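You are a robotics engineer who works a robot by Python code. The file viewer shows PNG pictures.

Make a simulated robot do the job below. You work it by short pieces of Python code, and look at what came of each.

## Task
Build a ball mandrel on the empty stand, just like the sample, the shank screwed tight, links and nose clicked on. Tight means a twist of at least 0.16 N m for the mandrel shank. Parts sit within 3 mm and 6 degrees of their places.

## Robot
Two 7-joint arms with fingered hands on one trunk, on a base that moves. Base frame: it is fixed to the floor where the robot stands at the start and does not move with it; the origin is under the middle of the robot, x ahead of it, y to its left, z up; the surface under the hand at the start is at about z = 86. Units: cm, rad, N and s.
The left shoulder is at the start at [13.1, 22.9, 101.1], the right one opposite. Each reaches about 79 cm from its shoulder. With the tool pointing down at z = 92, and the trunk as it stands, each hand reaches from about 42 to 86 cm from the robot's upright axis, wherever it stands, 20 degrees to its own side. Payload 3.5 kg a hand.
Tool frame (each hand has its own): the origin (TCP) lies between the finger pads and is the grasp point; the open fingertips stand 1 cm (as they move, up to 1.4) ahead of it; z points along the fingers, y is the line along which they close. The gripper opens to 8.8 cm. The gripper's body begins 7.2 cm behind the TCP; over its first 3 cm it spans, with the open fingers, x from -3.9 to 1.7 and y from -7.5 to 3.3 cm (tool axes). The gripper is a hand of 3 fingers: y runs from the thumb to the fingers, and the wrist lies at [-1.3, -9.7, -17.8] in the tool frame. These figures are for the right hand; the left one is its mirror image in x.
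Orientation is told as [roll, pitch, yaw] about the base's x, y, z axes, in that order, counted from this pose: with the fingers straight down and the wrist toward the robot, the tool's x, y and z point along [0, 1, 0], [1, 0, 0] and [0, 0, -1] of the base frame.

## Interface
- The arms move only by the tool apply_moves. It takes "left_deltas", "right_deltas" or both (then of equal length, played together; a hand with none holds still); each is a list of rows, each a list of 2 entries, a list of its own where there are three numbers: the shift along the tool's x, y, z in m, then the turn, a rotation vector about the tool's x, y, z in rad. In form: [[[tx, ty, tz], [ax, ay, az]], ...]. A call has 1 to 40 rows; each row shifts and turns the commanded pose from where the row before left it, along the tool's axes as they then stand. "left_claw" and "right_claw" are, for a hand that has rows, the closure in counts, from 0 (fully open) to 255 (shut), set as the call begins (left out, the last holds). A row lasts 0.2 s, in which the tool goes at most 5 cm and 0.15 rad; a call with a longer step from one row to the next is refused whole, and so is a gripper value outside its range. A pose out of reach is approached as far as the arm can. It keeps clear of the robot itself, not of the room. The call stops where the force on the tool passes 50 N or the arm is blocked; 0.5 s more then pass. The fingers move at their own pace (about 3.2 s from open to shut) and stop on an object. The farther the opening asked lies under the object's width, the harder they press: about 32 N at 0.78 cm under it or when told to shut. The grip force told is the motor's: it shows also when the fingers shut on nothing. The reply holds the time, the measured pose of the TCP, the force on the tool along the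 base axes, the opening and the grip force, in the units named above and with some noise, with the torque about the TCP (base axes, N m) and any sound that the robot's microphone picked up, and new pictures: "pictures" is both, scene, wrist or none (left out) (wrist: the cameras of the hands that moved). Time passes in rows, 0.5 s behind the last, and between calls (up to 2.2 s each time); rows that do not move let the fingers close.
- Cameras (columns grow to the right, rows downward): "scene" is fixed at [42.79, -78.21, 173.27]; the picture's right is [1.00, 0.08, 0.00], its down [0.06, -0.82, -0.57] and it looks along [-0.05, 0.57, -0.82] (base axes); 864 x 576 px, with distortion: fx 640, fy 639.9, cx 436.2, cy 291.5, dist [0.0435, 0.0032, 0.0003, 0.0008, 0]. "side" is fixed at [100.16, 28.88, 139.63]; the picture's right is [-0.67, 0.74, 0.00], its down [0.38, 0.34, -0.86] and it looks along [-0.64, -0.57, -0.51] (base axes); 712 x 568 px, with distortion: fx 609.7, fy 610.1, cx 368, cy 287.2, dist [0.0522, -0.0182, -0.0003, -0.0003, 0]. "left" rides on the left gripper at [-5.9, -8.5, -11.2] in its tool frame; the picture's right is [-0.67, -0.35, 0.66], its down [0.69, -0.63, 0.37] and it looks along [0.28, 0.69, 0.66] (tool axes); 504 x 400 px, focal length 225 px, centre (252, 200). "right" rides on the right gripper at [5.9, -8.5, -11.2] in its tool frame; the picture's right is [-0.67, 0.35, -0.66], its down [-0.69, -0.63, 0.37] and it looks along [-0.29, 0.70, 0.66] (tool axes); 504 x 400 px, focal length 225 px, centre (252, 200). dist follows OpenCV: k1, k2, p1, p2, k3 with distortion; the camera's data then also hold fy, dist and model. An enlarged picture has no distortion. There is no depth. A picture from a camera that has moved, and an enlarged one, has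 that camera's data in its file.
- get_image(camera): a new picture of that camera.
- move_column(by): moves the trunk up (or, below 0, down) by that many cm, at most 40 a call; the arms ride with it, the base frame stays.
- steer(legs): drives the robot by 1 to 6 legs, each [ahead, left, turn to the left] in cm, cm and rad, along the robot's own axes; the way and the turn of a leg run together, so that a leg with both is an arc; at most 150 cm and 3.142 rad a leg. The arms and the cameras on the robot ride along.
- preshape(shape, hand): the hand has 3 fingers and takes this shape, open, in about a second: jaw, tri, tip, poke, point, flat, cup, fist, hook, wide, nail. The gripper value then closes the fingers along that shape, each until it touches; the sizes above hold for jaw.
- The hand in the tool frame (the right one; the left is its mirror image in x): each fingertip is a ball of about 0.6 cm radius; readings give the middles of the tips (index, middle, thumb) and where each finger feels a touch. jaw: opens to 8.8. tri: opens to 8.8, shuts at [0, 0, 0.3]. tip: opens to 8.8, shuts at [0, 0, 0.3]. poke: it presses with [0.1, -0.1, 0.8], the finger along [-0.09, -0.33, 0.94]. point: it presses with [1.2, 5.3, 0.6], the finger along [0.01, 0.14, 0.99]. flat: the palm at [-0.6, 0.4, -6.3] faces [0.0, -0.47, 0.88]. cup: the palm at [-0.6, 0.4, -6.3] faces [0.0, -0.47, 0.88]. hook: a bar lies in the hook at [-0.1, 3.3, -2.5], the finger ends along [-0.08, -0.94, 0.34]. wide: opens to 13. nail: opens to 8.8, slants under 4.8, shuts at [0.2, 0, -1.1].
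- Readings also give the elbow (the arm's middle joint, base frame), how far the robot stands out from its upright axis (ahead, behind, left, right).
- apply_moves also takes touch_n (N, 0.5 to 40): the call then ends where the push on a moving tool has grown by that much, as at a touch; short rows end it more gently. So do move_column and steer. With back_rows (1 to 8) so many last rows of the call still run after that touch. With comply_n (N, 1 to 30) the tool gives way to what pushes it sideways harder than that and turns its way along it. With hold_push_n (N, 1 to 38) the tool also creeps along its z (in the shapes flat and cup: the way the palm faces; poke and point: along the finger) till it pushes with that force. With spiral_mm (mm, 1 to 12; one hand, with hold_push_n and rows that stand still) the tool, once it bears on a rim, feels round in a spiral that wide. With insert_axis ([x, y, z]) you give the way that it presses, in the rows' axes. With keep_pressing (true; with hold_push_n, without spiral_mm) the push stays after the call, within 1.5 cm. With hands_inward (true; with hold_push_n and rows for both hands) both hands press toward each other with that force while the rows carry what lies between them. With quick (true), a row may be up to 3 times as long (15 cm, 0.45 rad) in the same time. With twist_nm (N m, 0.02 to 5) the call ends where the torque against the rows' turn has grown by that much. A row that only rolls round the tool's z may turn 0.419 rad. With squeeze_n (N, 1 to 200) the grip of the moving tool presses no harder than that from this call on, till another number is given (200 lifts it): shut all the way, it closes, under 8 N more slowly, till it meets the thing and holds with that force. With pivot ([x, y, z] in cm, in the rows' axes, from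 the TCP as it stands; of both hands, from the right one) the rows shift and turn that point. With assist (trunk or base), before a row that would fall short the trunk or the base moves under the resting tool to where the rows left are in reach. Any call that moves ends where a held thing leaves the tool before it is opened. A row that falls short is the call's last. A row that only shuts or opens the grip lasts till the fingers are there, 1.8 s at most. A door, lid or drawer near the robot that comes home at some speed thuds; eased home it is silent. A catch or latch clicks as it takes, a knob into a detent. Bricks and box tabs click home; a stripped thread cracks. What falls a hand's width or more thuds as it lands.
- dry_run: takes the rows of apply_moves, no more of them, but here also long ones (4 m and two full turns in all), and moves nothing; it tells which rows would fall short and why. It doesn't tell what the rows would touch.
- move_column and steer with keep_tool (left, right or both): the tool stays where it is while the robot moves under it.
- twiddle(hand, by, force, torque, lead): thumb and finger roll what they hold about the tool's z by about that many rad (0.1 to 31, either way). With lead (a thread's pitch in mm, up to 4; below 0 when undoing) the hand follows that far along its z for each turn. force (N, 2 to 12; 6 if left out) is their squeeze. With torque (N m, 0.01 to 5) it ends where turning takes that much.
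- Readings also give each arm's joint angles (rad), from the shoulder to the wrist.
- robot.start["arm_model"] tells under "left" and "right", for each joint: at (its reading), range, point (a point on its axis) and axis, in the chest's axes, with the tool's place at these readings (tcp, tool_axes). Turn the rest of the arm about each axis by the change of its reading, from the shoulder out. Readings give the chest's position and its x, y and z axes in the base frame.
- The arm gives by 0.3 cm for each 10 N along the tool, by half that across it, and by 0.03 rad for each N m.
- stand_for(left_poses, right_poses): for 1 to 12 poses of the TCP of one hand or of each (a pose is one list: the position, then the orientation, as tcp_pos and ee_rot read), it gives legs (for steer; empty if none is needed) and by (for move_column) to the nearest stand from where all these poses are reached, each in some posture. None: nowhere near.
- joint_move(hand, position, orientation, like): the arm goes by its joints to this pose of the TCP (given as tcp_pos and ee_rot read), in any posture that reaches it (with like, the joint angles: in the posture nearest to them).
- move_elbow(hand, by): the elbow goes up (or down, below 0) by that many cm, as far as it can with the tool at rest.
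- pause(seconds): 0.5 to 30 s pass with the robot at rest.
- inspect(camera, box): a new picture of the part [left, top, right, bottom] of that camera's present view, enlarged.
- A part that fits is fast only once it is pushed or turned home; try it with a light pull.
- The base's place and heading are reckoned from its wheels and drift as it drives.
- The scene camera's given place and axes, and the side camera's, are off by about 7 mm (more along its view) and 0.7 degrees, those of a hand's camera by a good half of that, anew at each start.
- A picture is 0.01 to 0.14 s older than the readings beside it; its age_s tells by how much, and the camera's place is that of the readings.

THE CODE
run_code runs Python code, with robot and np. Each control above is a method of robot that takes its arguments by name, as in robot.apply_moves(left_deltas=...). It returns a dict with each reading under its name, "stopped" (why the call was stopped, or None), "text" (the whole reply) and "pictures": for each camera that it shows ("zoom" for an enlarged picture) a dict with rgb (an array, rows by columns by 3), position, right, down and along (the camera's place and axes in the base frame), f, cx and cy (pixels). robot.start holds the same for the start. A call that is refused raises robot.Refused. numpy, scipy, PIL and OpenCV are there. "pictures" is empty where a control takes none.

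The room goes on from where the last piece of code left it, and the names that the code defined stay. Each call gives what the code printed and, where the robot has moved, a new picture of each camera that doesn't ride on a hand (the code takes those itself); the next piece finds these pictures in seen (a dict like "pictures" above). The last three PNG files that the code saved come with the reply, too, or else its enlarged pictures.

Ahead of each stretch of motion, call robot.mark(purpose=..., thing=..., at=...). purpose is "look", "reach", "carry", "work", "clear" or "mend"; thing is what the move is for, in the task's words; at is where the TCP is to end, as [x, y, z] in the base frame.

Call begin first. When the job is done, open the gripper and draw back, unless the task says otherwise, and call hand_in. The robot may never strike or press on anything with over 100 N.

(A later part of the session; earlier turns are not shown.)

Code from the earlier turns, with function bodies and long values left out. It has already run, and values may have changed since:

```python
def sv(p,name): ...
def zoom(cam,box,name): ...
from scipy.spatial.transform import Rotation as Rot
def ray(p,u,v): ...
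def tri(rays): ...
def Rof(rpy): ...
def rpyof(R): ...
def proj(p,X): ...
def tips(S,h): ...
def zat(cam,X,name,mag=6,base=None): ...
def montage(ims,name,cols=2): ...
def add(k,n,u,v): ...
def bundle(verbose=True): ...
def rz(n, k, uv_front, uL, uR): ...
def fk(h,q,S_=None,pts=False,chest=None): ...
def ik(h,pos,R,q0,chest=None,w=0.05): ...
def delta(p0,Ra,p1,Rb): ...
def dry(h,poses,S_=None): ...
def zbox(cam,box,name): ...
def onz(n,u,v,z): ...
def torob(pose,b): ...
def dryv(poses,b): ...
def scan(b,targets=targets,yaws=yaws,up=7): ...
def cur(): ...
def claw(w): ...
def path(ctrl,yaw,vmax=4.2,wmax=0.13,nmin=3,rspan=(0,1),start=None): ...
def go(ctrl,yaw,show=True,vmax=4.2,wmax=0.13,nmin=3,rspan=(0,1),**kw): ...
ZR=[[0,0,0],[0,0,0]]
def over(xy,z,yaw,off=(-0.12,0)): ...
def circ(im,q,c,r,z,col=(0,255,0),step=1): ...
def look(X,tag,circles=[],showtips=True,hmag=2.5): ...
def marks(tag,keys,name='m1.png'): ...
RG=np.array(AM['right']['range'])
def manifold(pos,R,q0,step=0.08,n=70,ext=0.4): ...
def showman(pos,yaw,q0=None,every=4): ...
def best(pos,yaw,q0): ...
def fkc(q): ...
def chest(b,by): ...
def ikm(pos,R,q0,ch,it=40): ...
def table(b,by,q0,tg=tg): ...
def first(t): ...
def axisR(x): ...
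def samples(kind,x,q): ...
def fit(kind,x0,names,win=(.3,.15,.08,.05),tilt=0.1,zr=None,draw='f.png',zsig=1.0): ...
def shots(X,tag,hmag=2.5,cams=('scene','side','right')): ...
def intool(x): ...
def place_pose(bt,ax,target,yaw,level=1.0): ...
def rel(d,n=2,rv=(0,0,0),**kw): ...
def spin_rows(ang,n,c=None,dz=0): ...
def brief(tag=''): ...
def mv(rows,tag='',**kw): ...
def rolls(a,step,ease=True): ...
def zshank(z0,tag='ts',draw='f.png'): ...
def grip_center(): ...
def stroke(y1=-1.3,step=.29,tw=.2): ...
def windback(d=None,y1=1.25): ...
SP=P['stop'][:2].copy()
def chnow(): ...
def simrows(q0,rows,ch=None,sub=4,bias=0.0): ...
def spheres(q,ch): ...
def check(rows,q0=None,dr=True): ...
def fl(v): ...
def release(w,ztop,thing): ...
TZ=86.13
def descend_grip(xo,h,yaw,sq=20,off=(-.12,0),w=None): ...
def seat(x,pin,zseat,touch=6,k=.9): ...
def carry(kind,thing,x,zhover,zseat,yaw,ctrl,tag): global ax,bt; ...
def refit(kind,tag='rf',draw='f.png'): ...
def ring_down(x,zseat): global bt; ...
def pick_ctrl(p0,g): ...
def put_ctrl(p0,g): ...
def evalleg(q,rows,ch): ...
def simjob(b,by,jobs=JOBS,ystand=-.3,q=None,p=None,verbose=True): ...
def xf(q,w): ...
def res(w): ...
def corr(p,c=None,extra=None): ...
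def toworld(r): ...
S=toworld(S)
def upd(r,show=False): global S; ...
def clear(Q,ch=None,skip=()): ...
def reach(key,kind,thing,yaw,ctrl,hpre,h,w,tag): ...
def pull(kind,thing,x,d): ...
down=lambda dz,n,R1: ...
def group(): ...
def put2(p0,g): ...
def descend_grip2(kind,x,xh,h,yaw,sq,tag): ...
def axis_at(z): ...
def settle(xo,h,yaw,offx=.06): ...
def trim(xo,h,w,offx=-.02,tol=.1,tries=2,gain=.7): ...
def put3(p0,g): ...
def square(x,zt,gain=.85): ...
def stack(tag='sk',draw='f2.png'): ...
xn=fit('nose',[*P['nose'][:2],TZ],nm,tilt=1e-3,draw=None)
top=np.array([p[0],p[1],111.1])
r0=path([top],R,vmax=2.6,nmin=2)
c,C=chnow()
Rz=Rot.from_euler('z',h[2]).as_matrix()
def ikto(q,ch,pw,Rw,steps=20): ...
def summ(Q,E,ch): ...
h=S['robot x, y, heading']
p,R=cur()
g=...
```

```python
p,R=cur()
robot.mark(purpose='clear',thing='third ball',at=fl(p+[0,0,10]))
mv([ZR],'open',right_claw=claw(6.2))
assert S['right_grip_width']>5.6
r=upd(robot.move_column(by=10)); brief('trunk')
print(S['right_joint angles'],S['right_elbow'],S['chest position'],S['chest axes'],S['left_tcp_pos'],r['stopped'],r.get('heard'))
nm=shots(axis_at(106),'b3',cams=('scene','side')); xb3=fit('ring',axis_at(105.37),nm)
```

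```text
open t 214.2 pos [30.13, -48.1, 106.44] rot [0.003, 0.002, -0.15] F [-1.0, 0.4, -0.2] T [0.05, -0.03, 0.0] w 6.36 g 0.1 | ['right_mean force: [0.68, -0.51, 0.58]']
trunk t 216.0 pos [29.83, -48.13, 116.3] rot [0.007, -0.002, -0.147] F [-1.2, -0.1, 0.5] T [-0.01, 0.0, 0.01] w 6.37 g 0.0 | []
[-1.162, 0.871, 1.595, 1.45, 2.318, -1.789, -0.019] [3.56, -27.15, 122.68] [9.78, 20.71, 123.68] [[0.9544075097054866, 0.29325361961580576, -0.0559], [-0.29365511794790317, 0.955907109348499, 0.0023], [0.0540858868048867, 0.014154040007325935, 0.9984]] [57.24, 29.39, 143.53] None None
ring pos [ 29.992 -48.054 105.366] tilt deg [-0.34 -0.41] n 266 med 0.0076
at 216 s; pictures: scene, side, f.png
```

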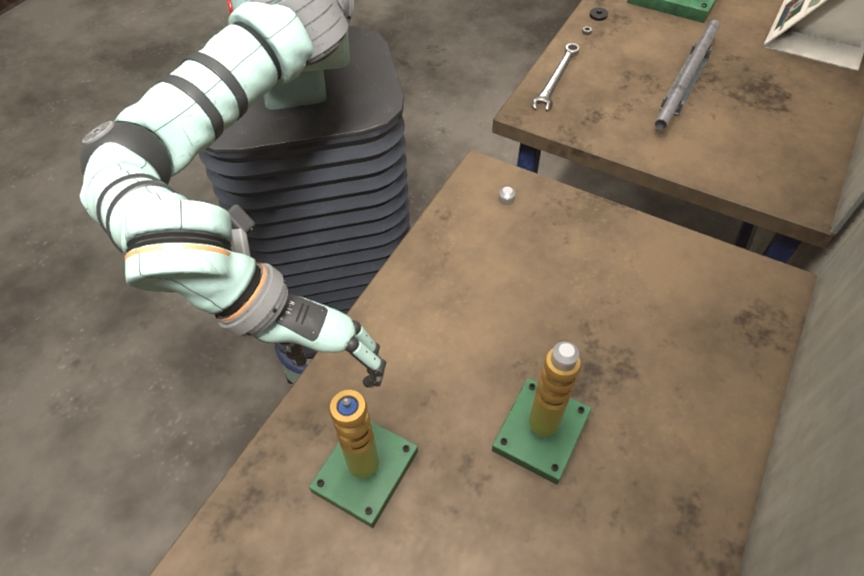

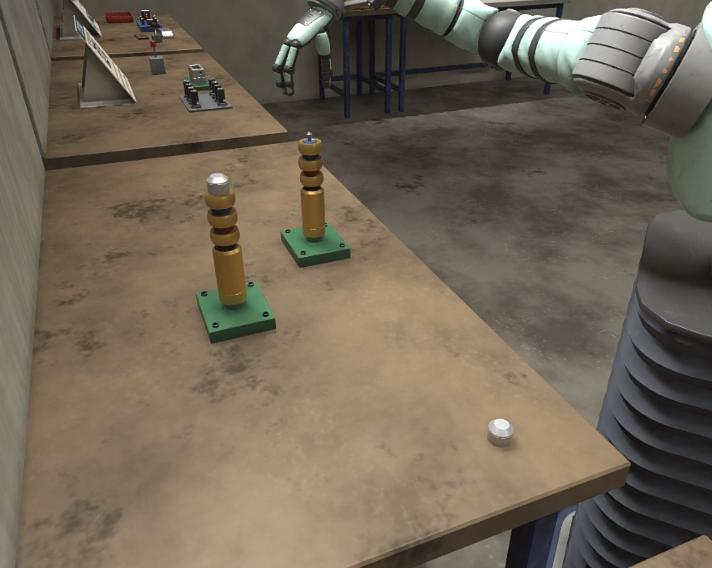

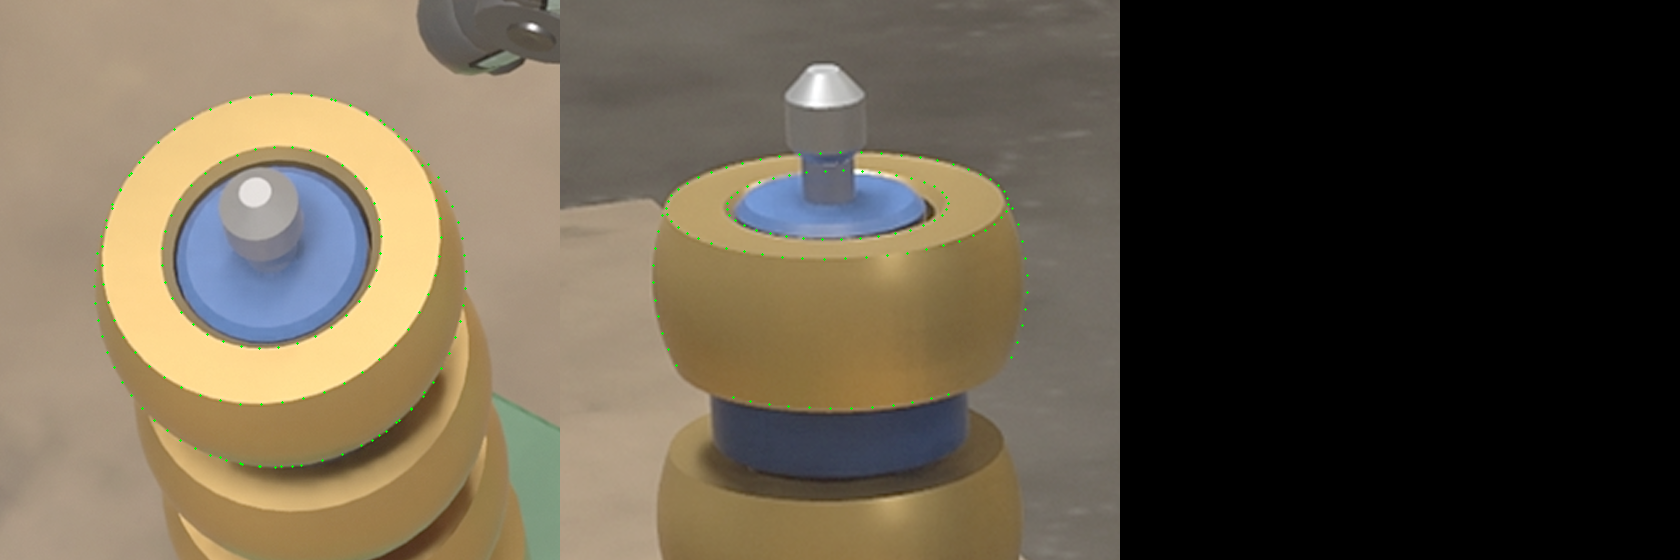

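```python
nm=shots(xn[:3]+[0,0,1],'ns',cams=('scene','side')); xn=fit('nose',xn[:3],nm,draw='f.png')
nm=shots(np.array([*SP,108.3]),'sn',cams=('scene','side')); xsn=fit('nose',[*SP,107.26],nm,draw='f2.png')
nm=shots(axis_at(107.5),'bp',cams=('scene','side')); xbp=fit('blue',axis_at(104.37),nm,zr=(2.7,5),tilt=.005,draw='f3.png')
print('pin top',xbp[:3]+axisR(xbp)@[0,0,4.3],axis_at(108.7),axis_at(107.25))
p,R=cur(); ch=chnow()
for yaw in [1.0,1.2,1.4]:
    g=over(xn[:2],TZ+1.25,yaw,(-.03,0))
    rows=path([np.array([*(p[:2]*.5+g[:2]*.5+[4,0]),p[2]-1]),g+[0,0,7],g],yaw,rspan=(0.0,.8))
    print('yaw',yaw); Q=check(rows)
    Rg=Rof([0,0,yaw]); g2=axis_at(109.3+1.25)
    rows=path(put3(g,g2),-.15,start=(g,Rg))+[[[0,0,.021],[0,0,0]]]
    Q,E=simrows(Q[-1],rows,ch); print('     back',summ(Q,E,ch))
```

```text
nose pos [49.102  4.463 86.117] tilt deg [-0.11 -0.14] n 207 med 0.0066
nose pos [ 54.349 -40.71  107.351] tilt deg [-0.36  0.04] n 204 med 0.0055
blue pos [ 29.992 -48.135 104.372] tilt deg [-0.28  0.14] n 156 med 0.0077
pin top [ 30.002 -48.114 108.672] [ 30.012 -48.081 108.7  ] [ 30.012 -48.088 107.25 ]
yaw 1.0
  n 24 q [-0.17  0.93 -0.17  2.24  1.25 -1.19  0.17] err 0.00 margin 0.00 end 0.27 dq 0.23 elbow [ 25. -25. 105.] {'build': (12.1, 'upper', 18), 'sample': (20.4, 'elbow', 18), 'table': (11.8, 'elbow', 24)}
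   every row is in reach
     back q [-1.06  0.77  1.42  1.52  2.17 -1.62 -0.14] err 0.72 margin 0.00 end 0.09 dq 0.70 elb [  3. -26. 118.] {'build': (8.4, 'wrist', 24), 'sample': (21.2, 'wrist', 13), 'table': (11.8, 'elbow', 0)}
yaw 1.2
  n 24 q [-0.13  0.93 -0.16  2.18  1.45 -1.24 -0.09] err 0.00 margin 0.00 end 0.33 dq 0.22 elbow [ 26. -24. 105.] {'build': (12.0, 'upper', 18), 'sample': (19.4, 'elbow', 18), 'table': (11.9, 'elbow', 24)}
   every row is in reach
     back q [-1.03  0.77  1.44  1.52  2.16 -1.66 -0.12] err 0.00 margin 0.00 end 0.12 dq 0.24 elb [  3. -26. 118.] {'build': (8.4, 'wrist', 24), 'sample': (20.6, 'elbow', 5), 'table': (11.9, 'elbow', 0)}
yaw 1.4
  n 24 q [-0.08  0.94 -0.16  2.12  1.64 -1.32 -0.31] err 0.00 margin 0.00 end 0.40 dq 0.23 elbow [ 27. -24. 105.] {'build': (11.8, 'upper', 17), 'sample': (18.3, 'elbow', 18), 'table': (12.0, 'elbow', 24)}
   every row is in reach
     back q [-1.04  0.77  1.44  1.52  2.16 -1.64 -0.13] err 0.00 margin 0.02 end 0.11 dq 0.24 elb [  3. -26. 118.] {'build': (8.4, 'wrist', 24), 'sample': (19.6, 'elbow', 5), 'table': (12.0, 'elbow', 0)}
at 216 s; pictures: scene, side, f.png, f2.png, f3.png
```

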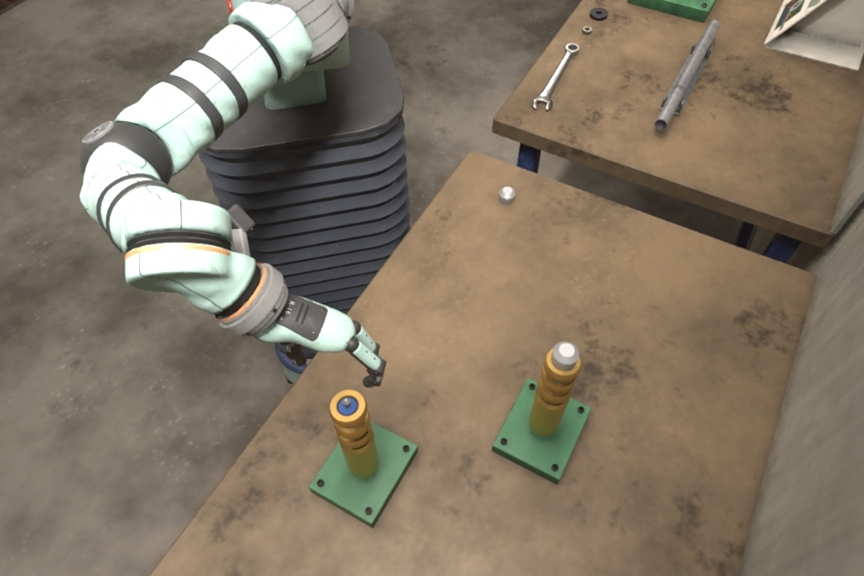

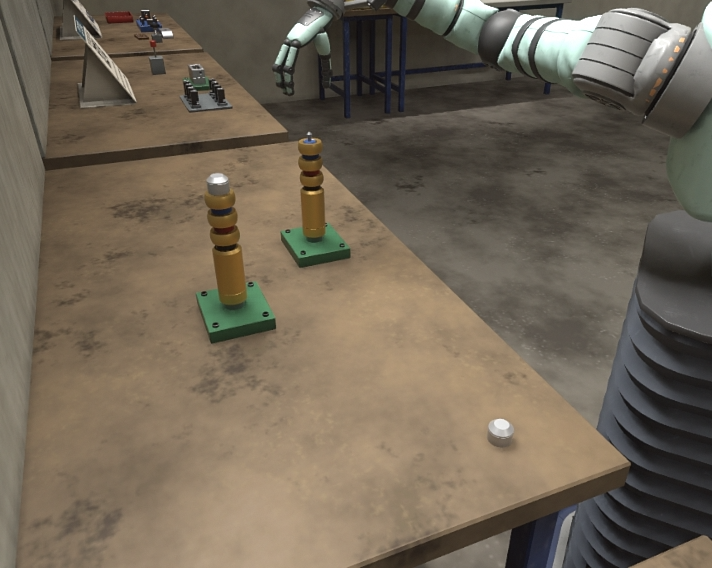

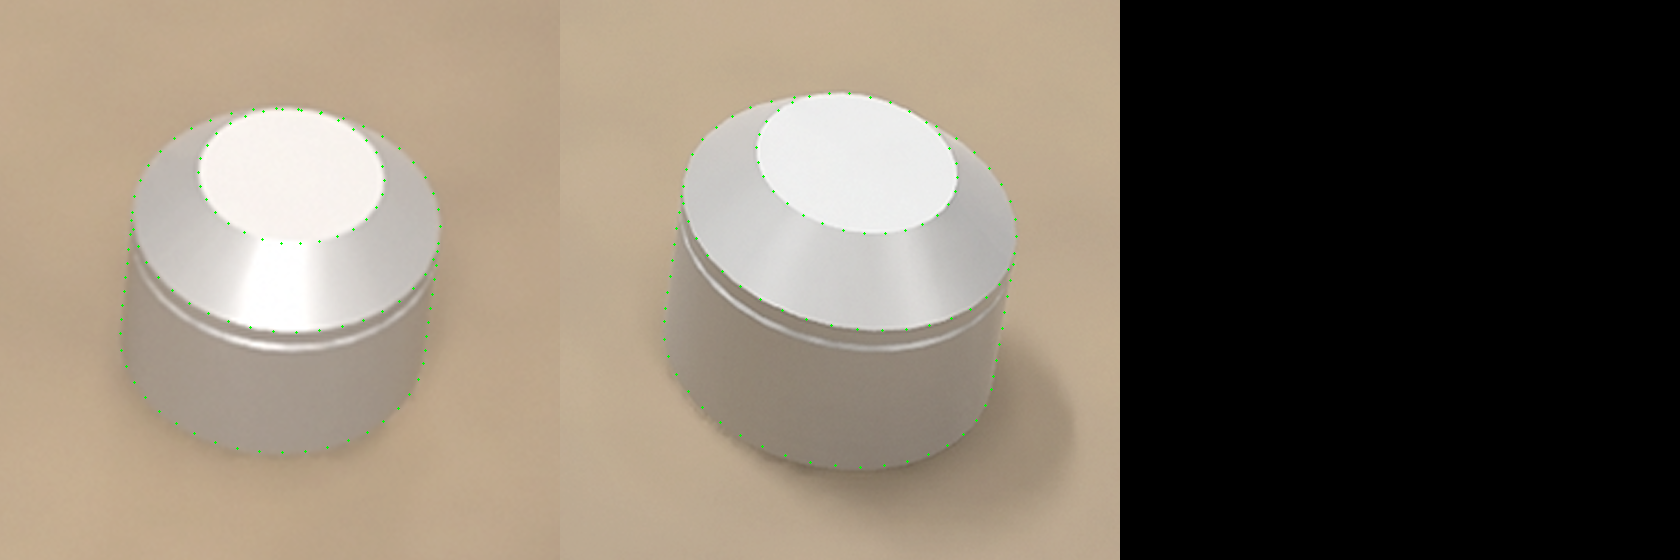

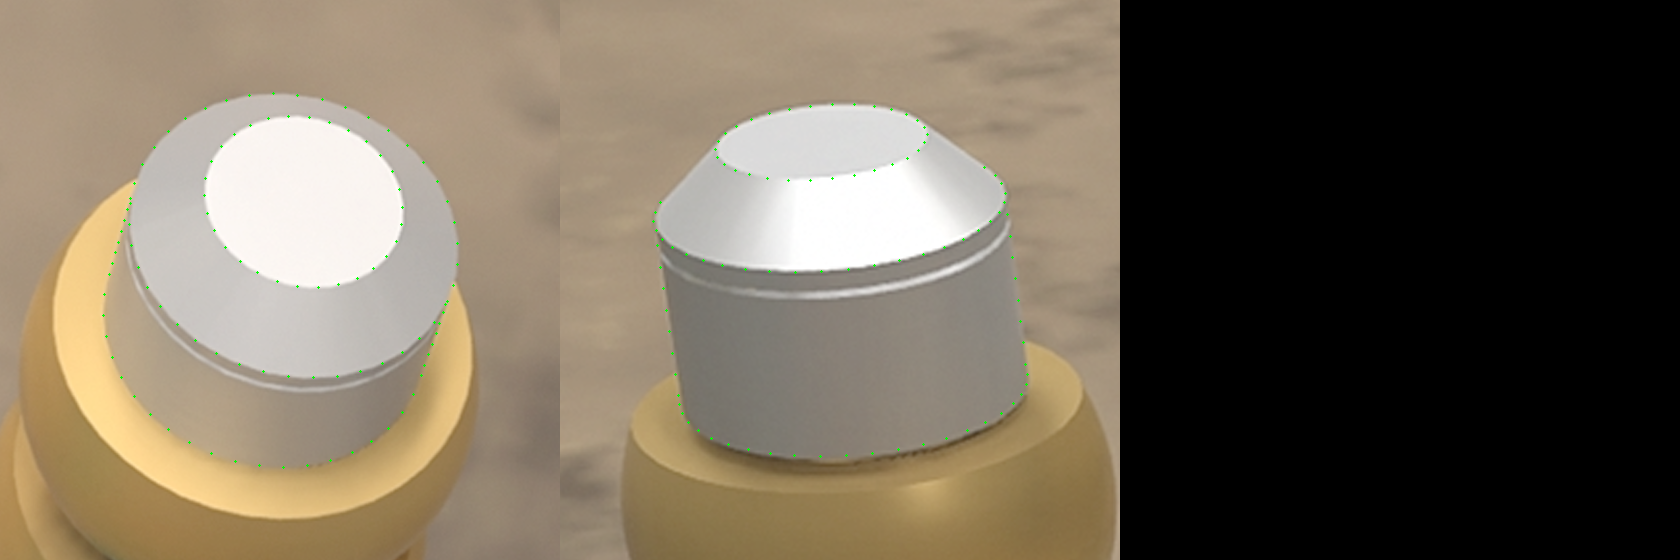

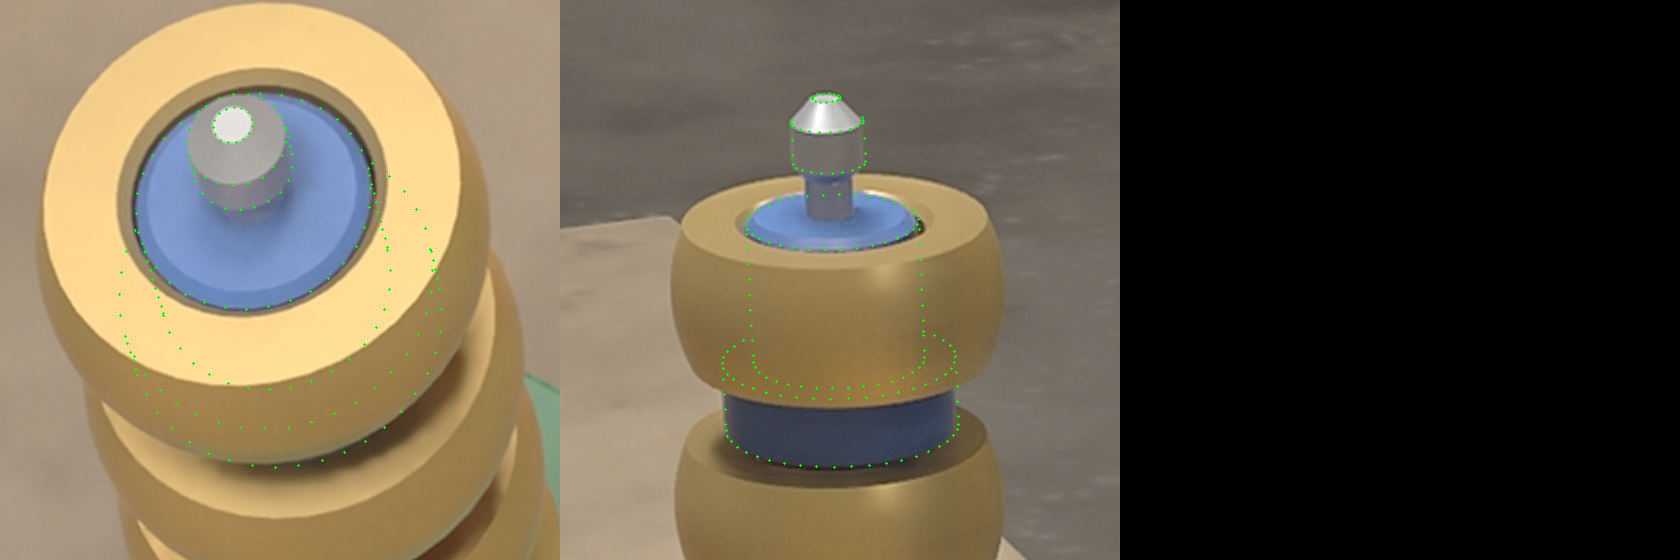

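```python
YN=1.3
p,R=cur(); g=over(xn[:2],TZ+1.22,YN,(-.03,0)); gh=g+[0,0,2.7]
robot.mark(purpose='reach',thing='nose',at=fl(g))
rows=path([np.array([*(p[:2]*.5+g[:2]*.5+[4,0]),p[2]-1]),gh+[0,0,6],gh],YN,rspan=(0.0,.8))
Q=check(rows)
t=robot.dry_run(right_deltas=rows+[[[0,0,.027],[0,0,0]]])['text']; assert t.startswith('every'),t
mv(rows,'reach',right_claw=claw(5.0))
print(S['right_joint angles'],S['right_elbow'],S['chest position'])
nm=shots(xn[:3]+[0,0,1],'nh',3); xa=fit('nose',xn[:3],nm); xh=fit('nose',xn[:3],nm[2:],draw=None,tilt=.002,zsig=.01)
print('in tool',intool(xn)[0],intool(xh)[0])
look(xn[:3]+[0,0,2.5],'nl')
```

```text
n 23 q [-0.09  1.03 -0.15  2.21  1.59 -1.25 -0.14] err 0.00 margin 0.00 end 0.31 dq 0.23 elbow [ 28. -26. 108.] {'build': (11.8, 'upper', 17), 'sample': (18.4, 'elbow', 18), 'table': (14.6, 'elbow', 23)}
   every row is in reach
reach t 221.1 pos [49.05, 4.4, 90.08] rot [0.0, -0.003, 1.3] F [-0.1, -0.1, -0.1] T [0.01, 0.01, -0.01] w 4.98 g 0.0 | []
[-0.117, 0.597, 0.108, 2.204, 1.651, -1.784, -0.12] [23.51, -17.7, 99.2] [9.8, 20.76, 123.67]
nose pos [49.105  4.47  86.119] tilt deg [-0.01 -0.34] n 242 med 0.0076
nose pos [49.119  4.576 86.126] tilt deg [-0.09  0.05] n 91 med 0.0047
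in tool [-0.033  0.063  3.963] [-0.02   0.176  3.955]
at 221 s; pictures: scene, side, f.png, v1.png, v2.png
```

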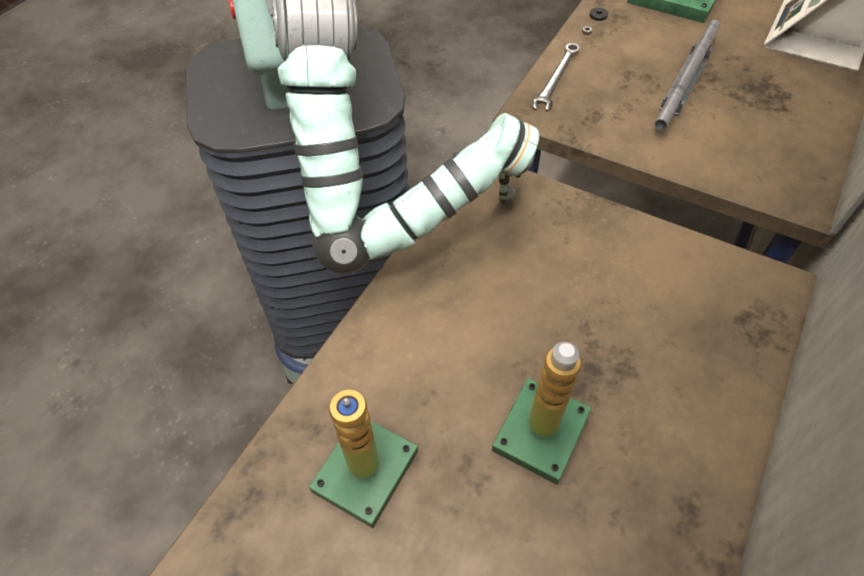

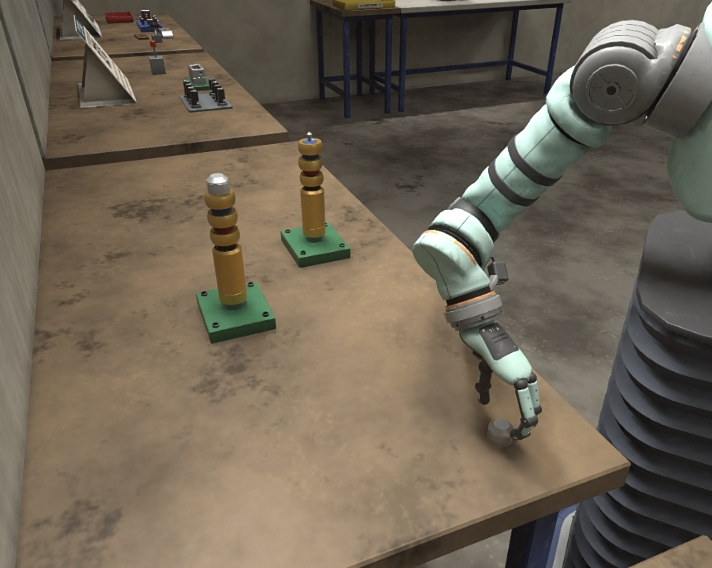

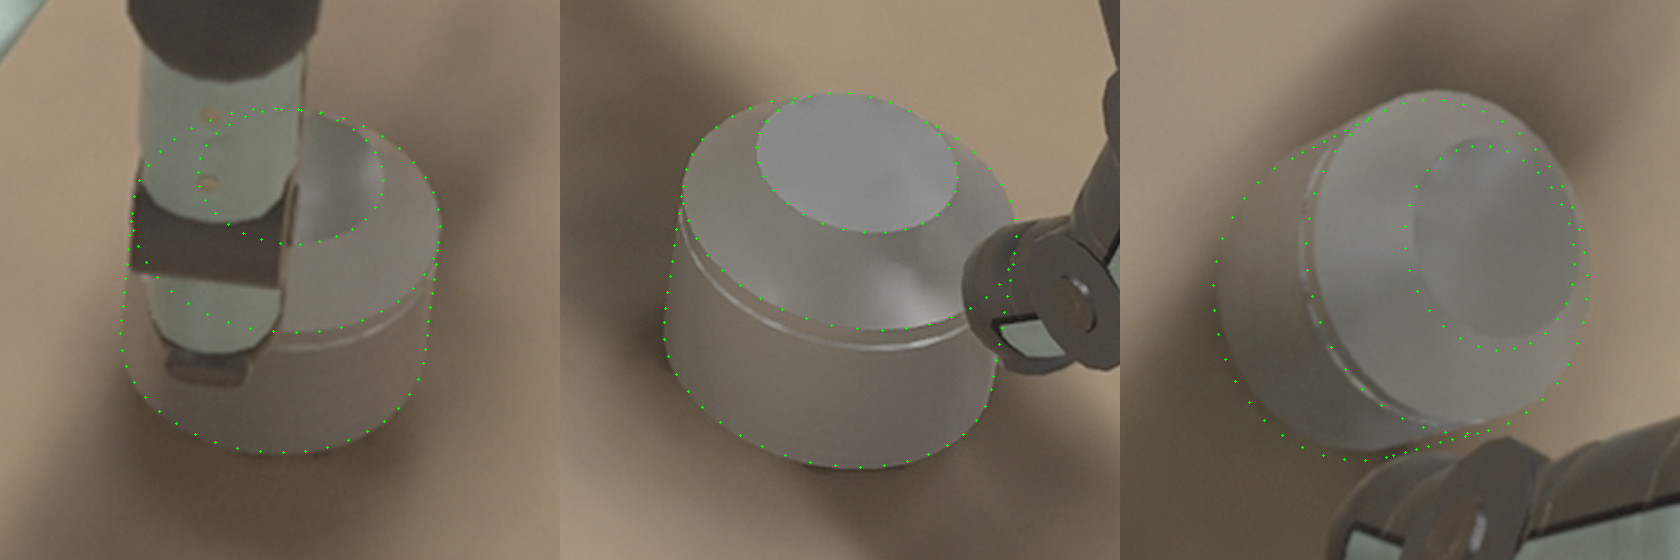

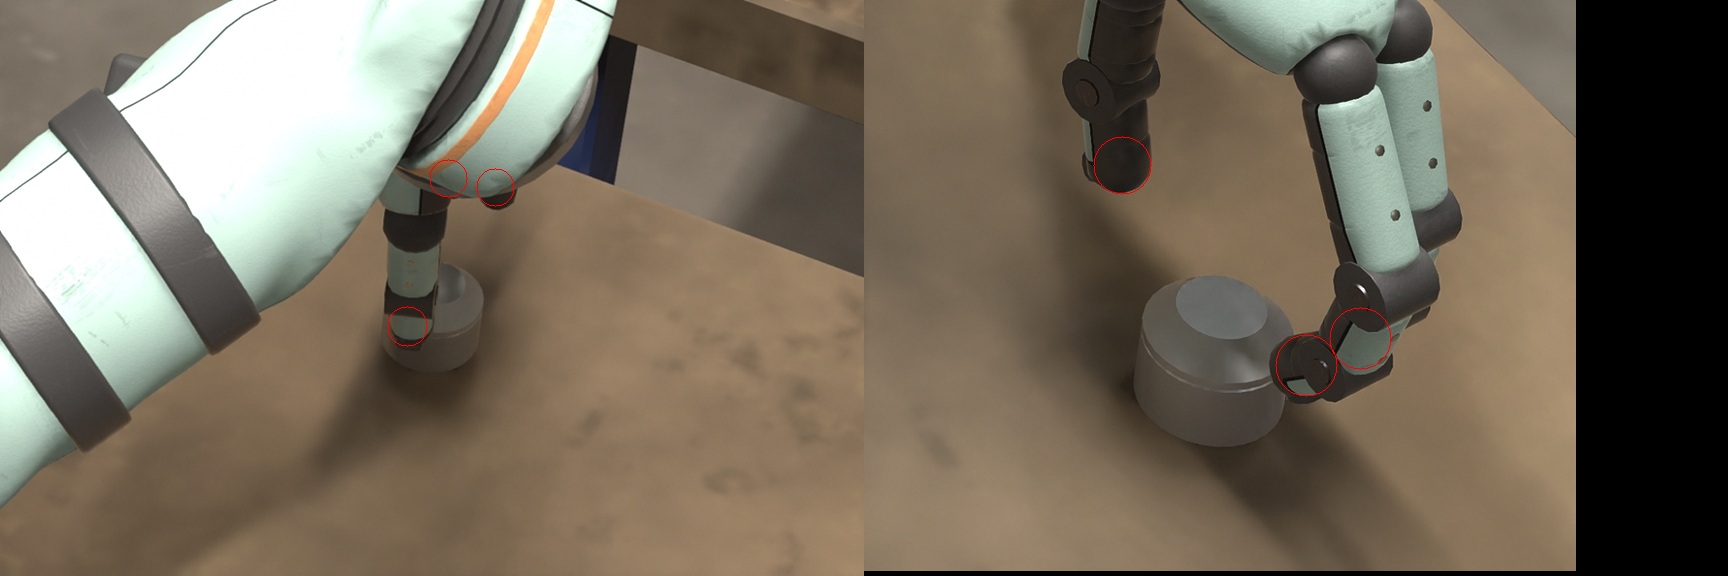

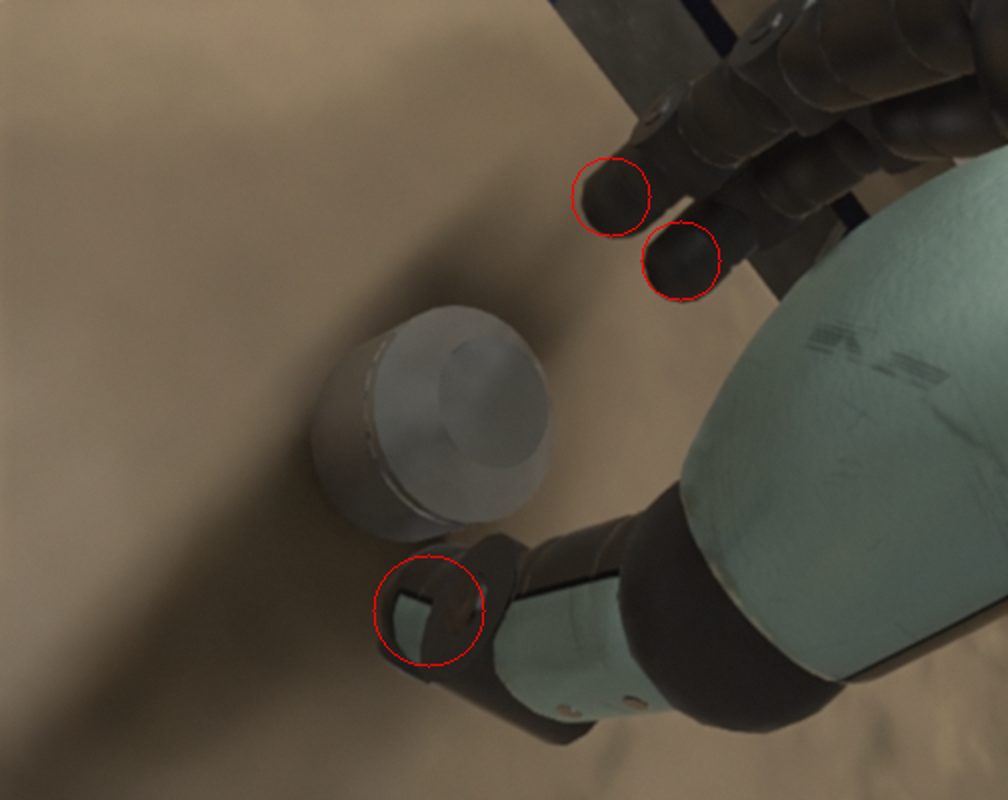

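```python
xo=np.array([49.11,4.50,TZ])
settle(xo,1.35,YN,offx=-.02)
ok=trim(xo,1.35,4.2,offx=-.03,tol=.1,gain=.55)
print(ok,S['right_elbow'])
if ok:
    mv([ZR,ZR],'grip',right_claw=255,squeeze_n=12)
    print(S['right_fingertips'],S.get('right_touch'))
    nm=shots(xn[:3]+[0,0,1],'ng',3); x=fit('nose',xn[:3],nm[:2],draw=None); xh=fit('nose',x,nm); print(intool(x))
```

```text
down t 222.1 pos [49.17, 4.57, 87.44] rot [-0.001, 0.006, 1.297] F [-0.5, 0.1, 0.2] T [0.0, -0.01, -0.01] w 4.98 g 0.1 | []
   in-tool error [ 0.07 -0.08 -0.04]
True [22.81, -16.77, 98.04]
grip t 224.2 pos [49.18, 4.57, 87.47] rot [-0.001, 0.006, 1.3] F [-0.6, -0.2, -0.3] T [-0.02, 0.0, 0.04] w 2.04 g 9.7 | ['right_mean force: [-0.06, 0.09, 0.08]']
[[0.49, 1.55, 0.36], [-0.9, 1.48, 0.3], [-0.03, -2.09, 0.33]] [[0.44, 1.37, 0.41], [-0.59, 1.09, 0.29], [-0.02, -1.56, 0.28]]
nose pos [49.086  4.381 86.111] tilt deg [ 0.05 -0.6 ] n 174 med 0.0073
nose pos [49.082  4.382 86.124] tilt deg [-0.01 -0.31] n 212 med 0.0074
(array([ 0.042, -0.199,  1.36 ]), array([ 0.009, -0.01 , -1.   ]))
at 224 s; pictures: scene, side, f.png
```

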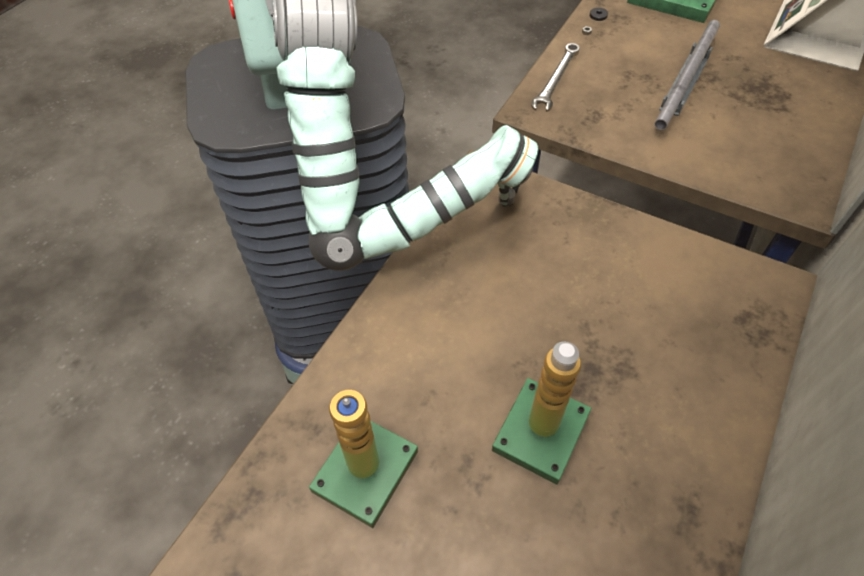

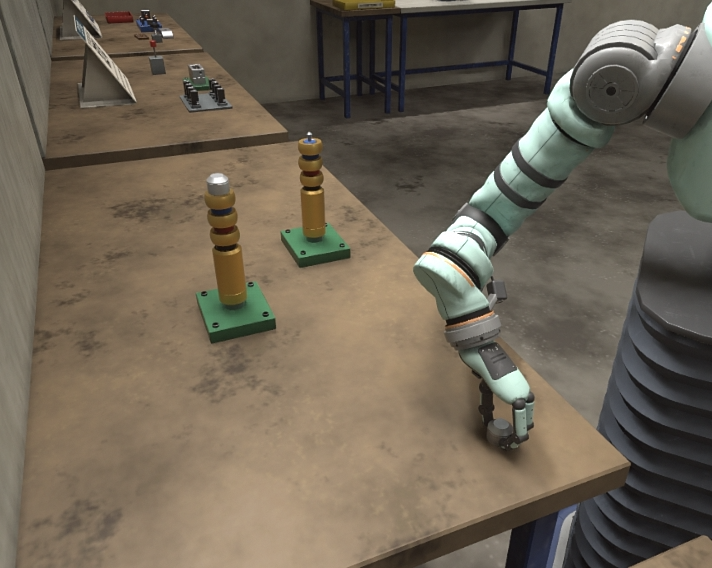

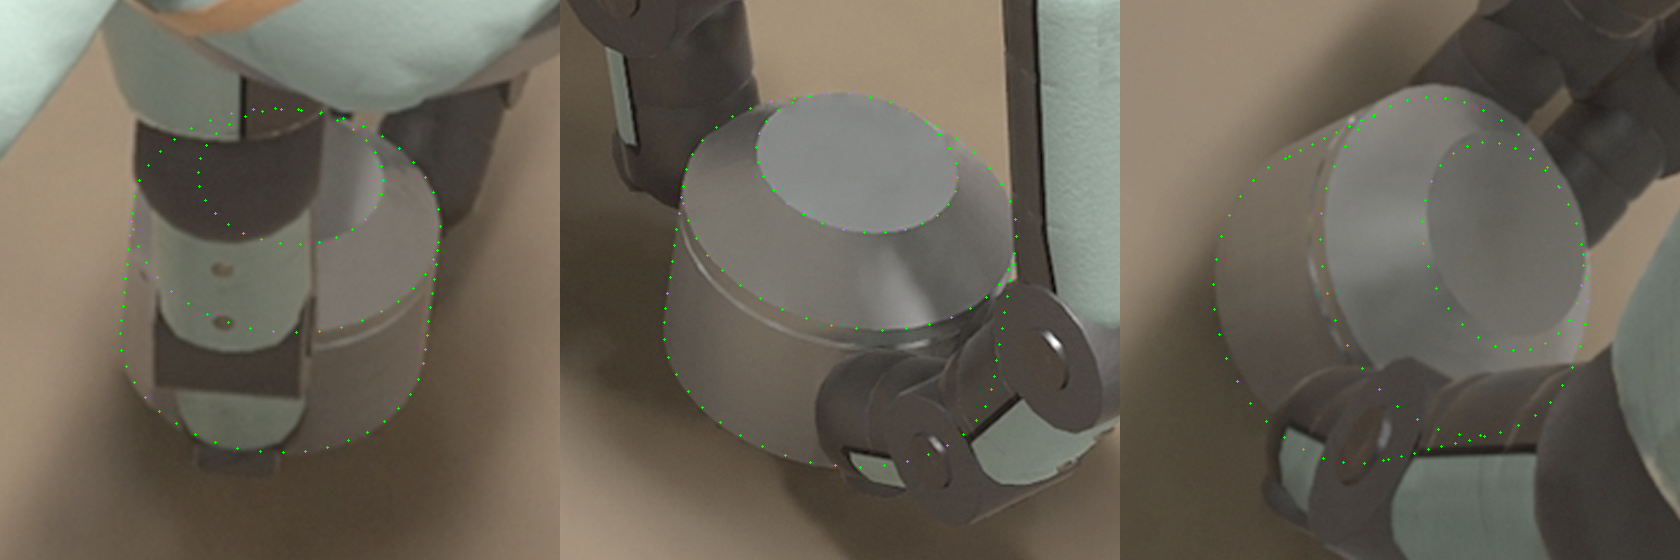

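```python
bt,ax=intool(x); p0,R0=cur()
for yaw in [-.15,-.3]:
  for rs in [(0,1),(.1,1),(.2,1),(.1,.9)]:
    g,Rg=place_pose(bt,ax,axis_at(109.25)+[-.01,-.03,0],yaw,level=0)
    u=p0[:2]-g[:2];u/=np.linalg.norm(u)
    for nmx,ctrl in [('A',put3(p0,g)),('B',[p0+[0,0,8],np.array([46,-22,104]),g+[*(u*8),2.4],g+[0,0,1.9],g])]:
        rows=path(ctrl,Rg,vmax=3.6,rspan=rs); pts=path.pts
        print(yaw,rs,nmx,'sample',np.linalg.norm(pts[:,:2]-SP,axis=1).min().round(1)); check(rows+[[[0,0,.026],[0,0,0]]])
```

```text
-0.15 (0, 1) A sample 20.4
  n 28 q [-0.99  0.65  1.44  2.5   2.72 -2.27  1.13] err 44.17 margin 0.01 end 0.01 dq 1.51 elbow [  1. -24. 115.] {'build': (20.0, 'upper', 19), 'sample': (23.9, 'elbow', 16), 'table': (6.0, 'upper', 1)}
   right hand would fall short: row 8, 9, 10, 11, 12, 13, 14, 15, 16, 17, 18, 19, 20, 21, 22, 23 (row 8: joint 4 at its end (1 is at the shoulder); short by 3.3 cm and 0.07 
-0.15 (0, 1) B sample 17.7
  n 28 q [-1.15  0.53 -2.17  2.   -0.19  2.82 -2.66] err 25.25 margin 0.00 end 0.00 dq 2.49 elbow [ -6. -17. 117.] {'build': (20.9, 'upper', 6), 'sample': (23.5, 'elbow', 18), 'table': (6.0, 'upper', 1)}
   right hand would fall short: row 7, 8, 9, 10, 11, 12, 13, 14, 15, 16, 17, 18, 19, 20, 21, 22 (row 7: joint 4 at its end (1 is at the shoulder); short by 0.7 cm and 0.017 
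-0.15 (0.1, 1) A sample 20.4
  n 28 q [-0.62  0.13  1.82  2.48  2.86 -2.73  0.96] err 42.90 margin 0.00 end 0.00 dq 0.60 elbow [  2. -12. 101.] {'build': (16.8, 'elbow', 12), 'sample': (22.7, 'wrist', 15), 'table': (6.0, 'upper', 1)}
   right hand would fall short: row 8, 9, 10, 11, 12, 13, 14, 15, 16, 17, 18, 19, 20, 21, 23, 24 (row 8: joint 4 at its end (1 is at the shoulder); short by 2.3 cm and 0.052
-0.15 (0.1, 1) B sample 17.7
  n 28 q [-1.04 -0.21  1.91  2.51  2.86 -2.52  0.48] err 32.38 margin 0.00 end 0.00 dq 0.72 elbow [ -8.  -1. 110.] {'build': (18.1, 'elbow', 9), 'sample': (25.4, 'elbow', 5), 'table': (6.0, 'upper', 1)}
   right hand would fall short: row 8, 9, 10, 11, 12, 13, 14, 15, 16, 17, 18, 19, 20, 21, 22, 23 (row 8: joint 4 at its end (1 is at the shoulder); short by 2.9 cm and 0.07 
-0.15 (0.2, 1) A sample 20.4
  n 28 q [-1.03  0.11  1.79  2.51  2.86 -2.46  0.76] err 37.47 margin 0.00 end 0.00 dq 0.72 elbow [ -7. -11. 111.] {'build': (18.0, 'upper', 7), 'sample': (23.6, 'wrist', 16), 'table': (6.0, 'upper', 1)}
   right hand would fall short: row 8, 9, 10, 11, 12, 13, 14, 15, 16, 17, 18, 19, 20, 21, 22, 23 (row 8: joint 4 at its end (1 is at the shoulder); short by 1.1 cm and 0.0 r
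-0.15 (0.2, 1) B sample 17.7
  n 28 q [-1.13 -0.15  1.8   2.51  2.86 -2.46  0.5 ] err 32.79 margin 0.00 end 0.00 dq 1.43 elbow [ -9.  -3. 112.] {'build': (17.5, 'elbow', 11), 'sample': (23.8, 'elbow', 8), 'table': (6.0, 'upper', 1)}
   right hand would fall short: row 8, 9, 10, 11, 12, 13, 14, 15, 16, 17, 18, 19, 20, 21, 23 (row 8: joint 4 at its end (1 is at the shoulder); short by 2.0 cm and 0.017 rad
-0.15 (0.1, 0.9) A sample 20.4
  n 28 q [-0.66  0.16  1.75  2.48  2.56 -2.59  0.82] err 45.29 margin 0.03 end 0.03 dq 0.68 elbow [  2. -12. 102.] {'build': (16.0, 'elbow', 12), 'sample': (23.4, 'wrist', 15), 'table': (6.0, 'upper', 1)}
   right hand would fall short: row 8, 9, 10, 11, 12, 13, 14, 15, 16, 17, 18, 19, 20, 22 (row 8: joint 4 at its end (1 is at the shoulder); short by 2.5 cm and 0.07 rad; ano
-0.15 (0.1, 0.9) B sample 17.7
  n 28 q [-1.03  0.09  1.84  2.51  2.86 -2.45  0.74] err 37.42 margin 0.00 end 0.00 dq 0.69 elbow [ -7. -10. 111.] {'build': (17.3, 'elbow', 8), 'sample': (25.4, 'elbow', 5), 'table': (6.0, 'upper', 1)}
   right hand would fall short: row 8, 9, 10, 11, 12, 13, 14, 15, 16, 17, 18, 19, 20, 21 (row 8: joint 4 at its end (1 is at the shoulder); short by 3.0 cm and 0.087 rad; an
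-0.3 (0, 1) A sample 20.3
  n 28 q [-1.15  0.54 -2.13  2.04 -0.16  2.82 -2.55] err 23.95 margin 0.00 end 0.00 dq 2.31 elbow [ -6. -17. 117.] {'build': (20.5, 'upper', 6), 'sample': (23.8, 'wrist', 13), 'table': (6.0, 'upper', 1)}
   right hand would fall short: row 7, 8, 9, 10, 11, 12, 13, 14, 15, 16, 17, 18, 19, 20, 21, 22, 23 (row 7: joint 4 at its end (1 is at the shoulder); short by 0.4 cm and 0.
-0.3 (0, 1) B sample 17.7
  n 28 q [-1.15 -0.26  1.93  2.5   2.86 -2.47  0.51] err 30.58 margin 0.00 end 0.00 dq 2.06 elbow [ -9.   1. 112.] {'build': (21.0, 'upper', 6), 'sample': (23.6, 'elbow', 9), 'table': (6.0, 'upper', 1)}
   right hand would fall short: row 7, 8, 9, 10, 11, 12, 13, 14, 15, 16, 17, 18, 19, 20, 21, 22, 24 (row 7: joint 4 at its end (1 is at the shoulder); short by 1.0 cm and 0.
-0.3 (0.1, 1) A sample 20.3
  n 28 q [-0.65  0.15  1.76  2.48  2.58 -2.65  0.96] err 45.04 margin 0.03 end 0.03 dq 0.67 elbow [  2. -12. 102.] {'build': (16.1, 'elbow', 10), 'sample': (23.3, 'wrist', 15), 'table': (6.0, 'upper', 1)}
   right hand would fall short: row 8, 9, 10, 11, 12, 13, 14, 15, 16, 17, 18, 19, 21, 22, 23 (row 8: joint 4 at its end (1 is at the shoulder); short by 2.5 cm and 0.07 rad;
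-0.3 (0.1, 1) B sample 17.7
  n 28 q [-0.96 -0.27  1.97  2.51  2.86 -2.61  0.6 ] err 31.64 margin 0.00 end 0.00 dq 0.67 elbow [ -7.   1. 108.] {'build': (17.4, 'elbow', 8), 'sample': (25.4, 'elbow', 5), 'table': (6.0, 'upper', 1)}
   right hand would fall short: row 8, 9, 10, 11, 12, 13, 14, 15, 16, 17, 18, 19, 20, 21 (row 8: joint 4 at its end (1 is at the shoulder); short by 2.9 cm and 0.087 rad; th
-0.3 (0.2, 1) A sample 20.3
  n 28 q [-1.01  0.21  1.79  2.51  2.86 -2.49  0.99] err 38.97 margin 0.00 end 0.00 dq 0.54 elbow [ -6. -13. 111.] {'build': (18.0, 'upper', 7), 'sample': (23.6, 'wrist', 15), 'table': (6.0, 'upper', 1)}
   right hand would fall short: row 8, 9, 10, 11, 12, 13, 14, 15, 16, 17, 18, 19, 21, 22, 23 (row 8: joint 4 at its end (1 is at the shoulder); short by 1.1 cm and 0.0 rad; 
-0.3 (0.2, 1) B sample 17.7
  n 28 q [-1.14 -0.13  1.88  2.51  2.85 -2.45  0.63] err 32.96 margin 0.01 end 0.01 dq 1.43 elbow [ -9.  -3. 113.] {'build': (17.5, 'elbow', 11), 'sample': (23.8, 'elbow', 8), 'table': (6.0, 'upper', 1)}
   right hand would fall short: row 8, 9, 10, 11, 12, 13, 14, 15, 16, 17, 18, 19, 20, 21, 22, 23 (row 8: joint 4 at its end (1 is at the shoulder); short by 2.0 cm and 0.017
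-0.3 (0.1, 0.9) A sample 20.3
  n 28 q [-0.69  0.4   1.72  2.49  2.82 -2.61  1.26] err 45.53 margin 0.02 end 0.02 dq 0.76 elbow [  3. -19. 105.] {'build': (14.9, 'upper', 13), 'sample': (24.3, 'fore', 13), 'table': (6.0, 'upper', 1)}
   right hand would fall short: row 8, 9, 10, 11, 12, 13, 14, 15, 16, 17, 18, 19, 20 (row 8: joint 4 at its end (1 is at the shoulder); short by 2.6 cm and 0.07 rad; the las
-0.3 (0.1, 0.9) B sample 17.7
  n 28 q [-1.06  1.93  0.15  2.48  2.82  0.33 -1.07] err 50.14 margin 0.03 end 0.03 dq 2.27 elbow [ 31. -28. 132.] {'build': (19.8, 'elbow', 15), 'sample': (22.6, 'elbow', 11), 'table': (6.0, 'upper', 1)}
   right hand would fall short: row 8, 9, 10, 11, 12, 13, 14, 15, 16, 17, 18, 19, 20, 22 (row 8: joint 4 at its end (1 is at the shoulder); short by 3.1 cm and 0.087 rad; th
at 224 s; pictures: scene, side
```

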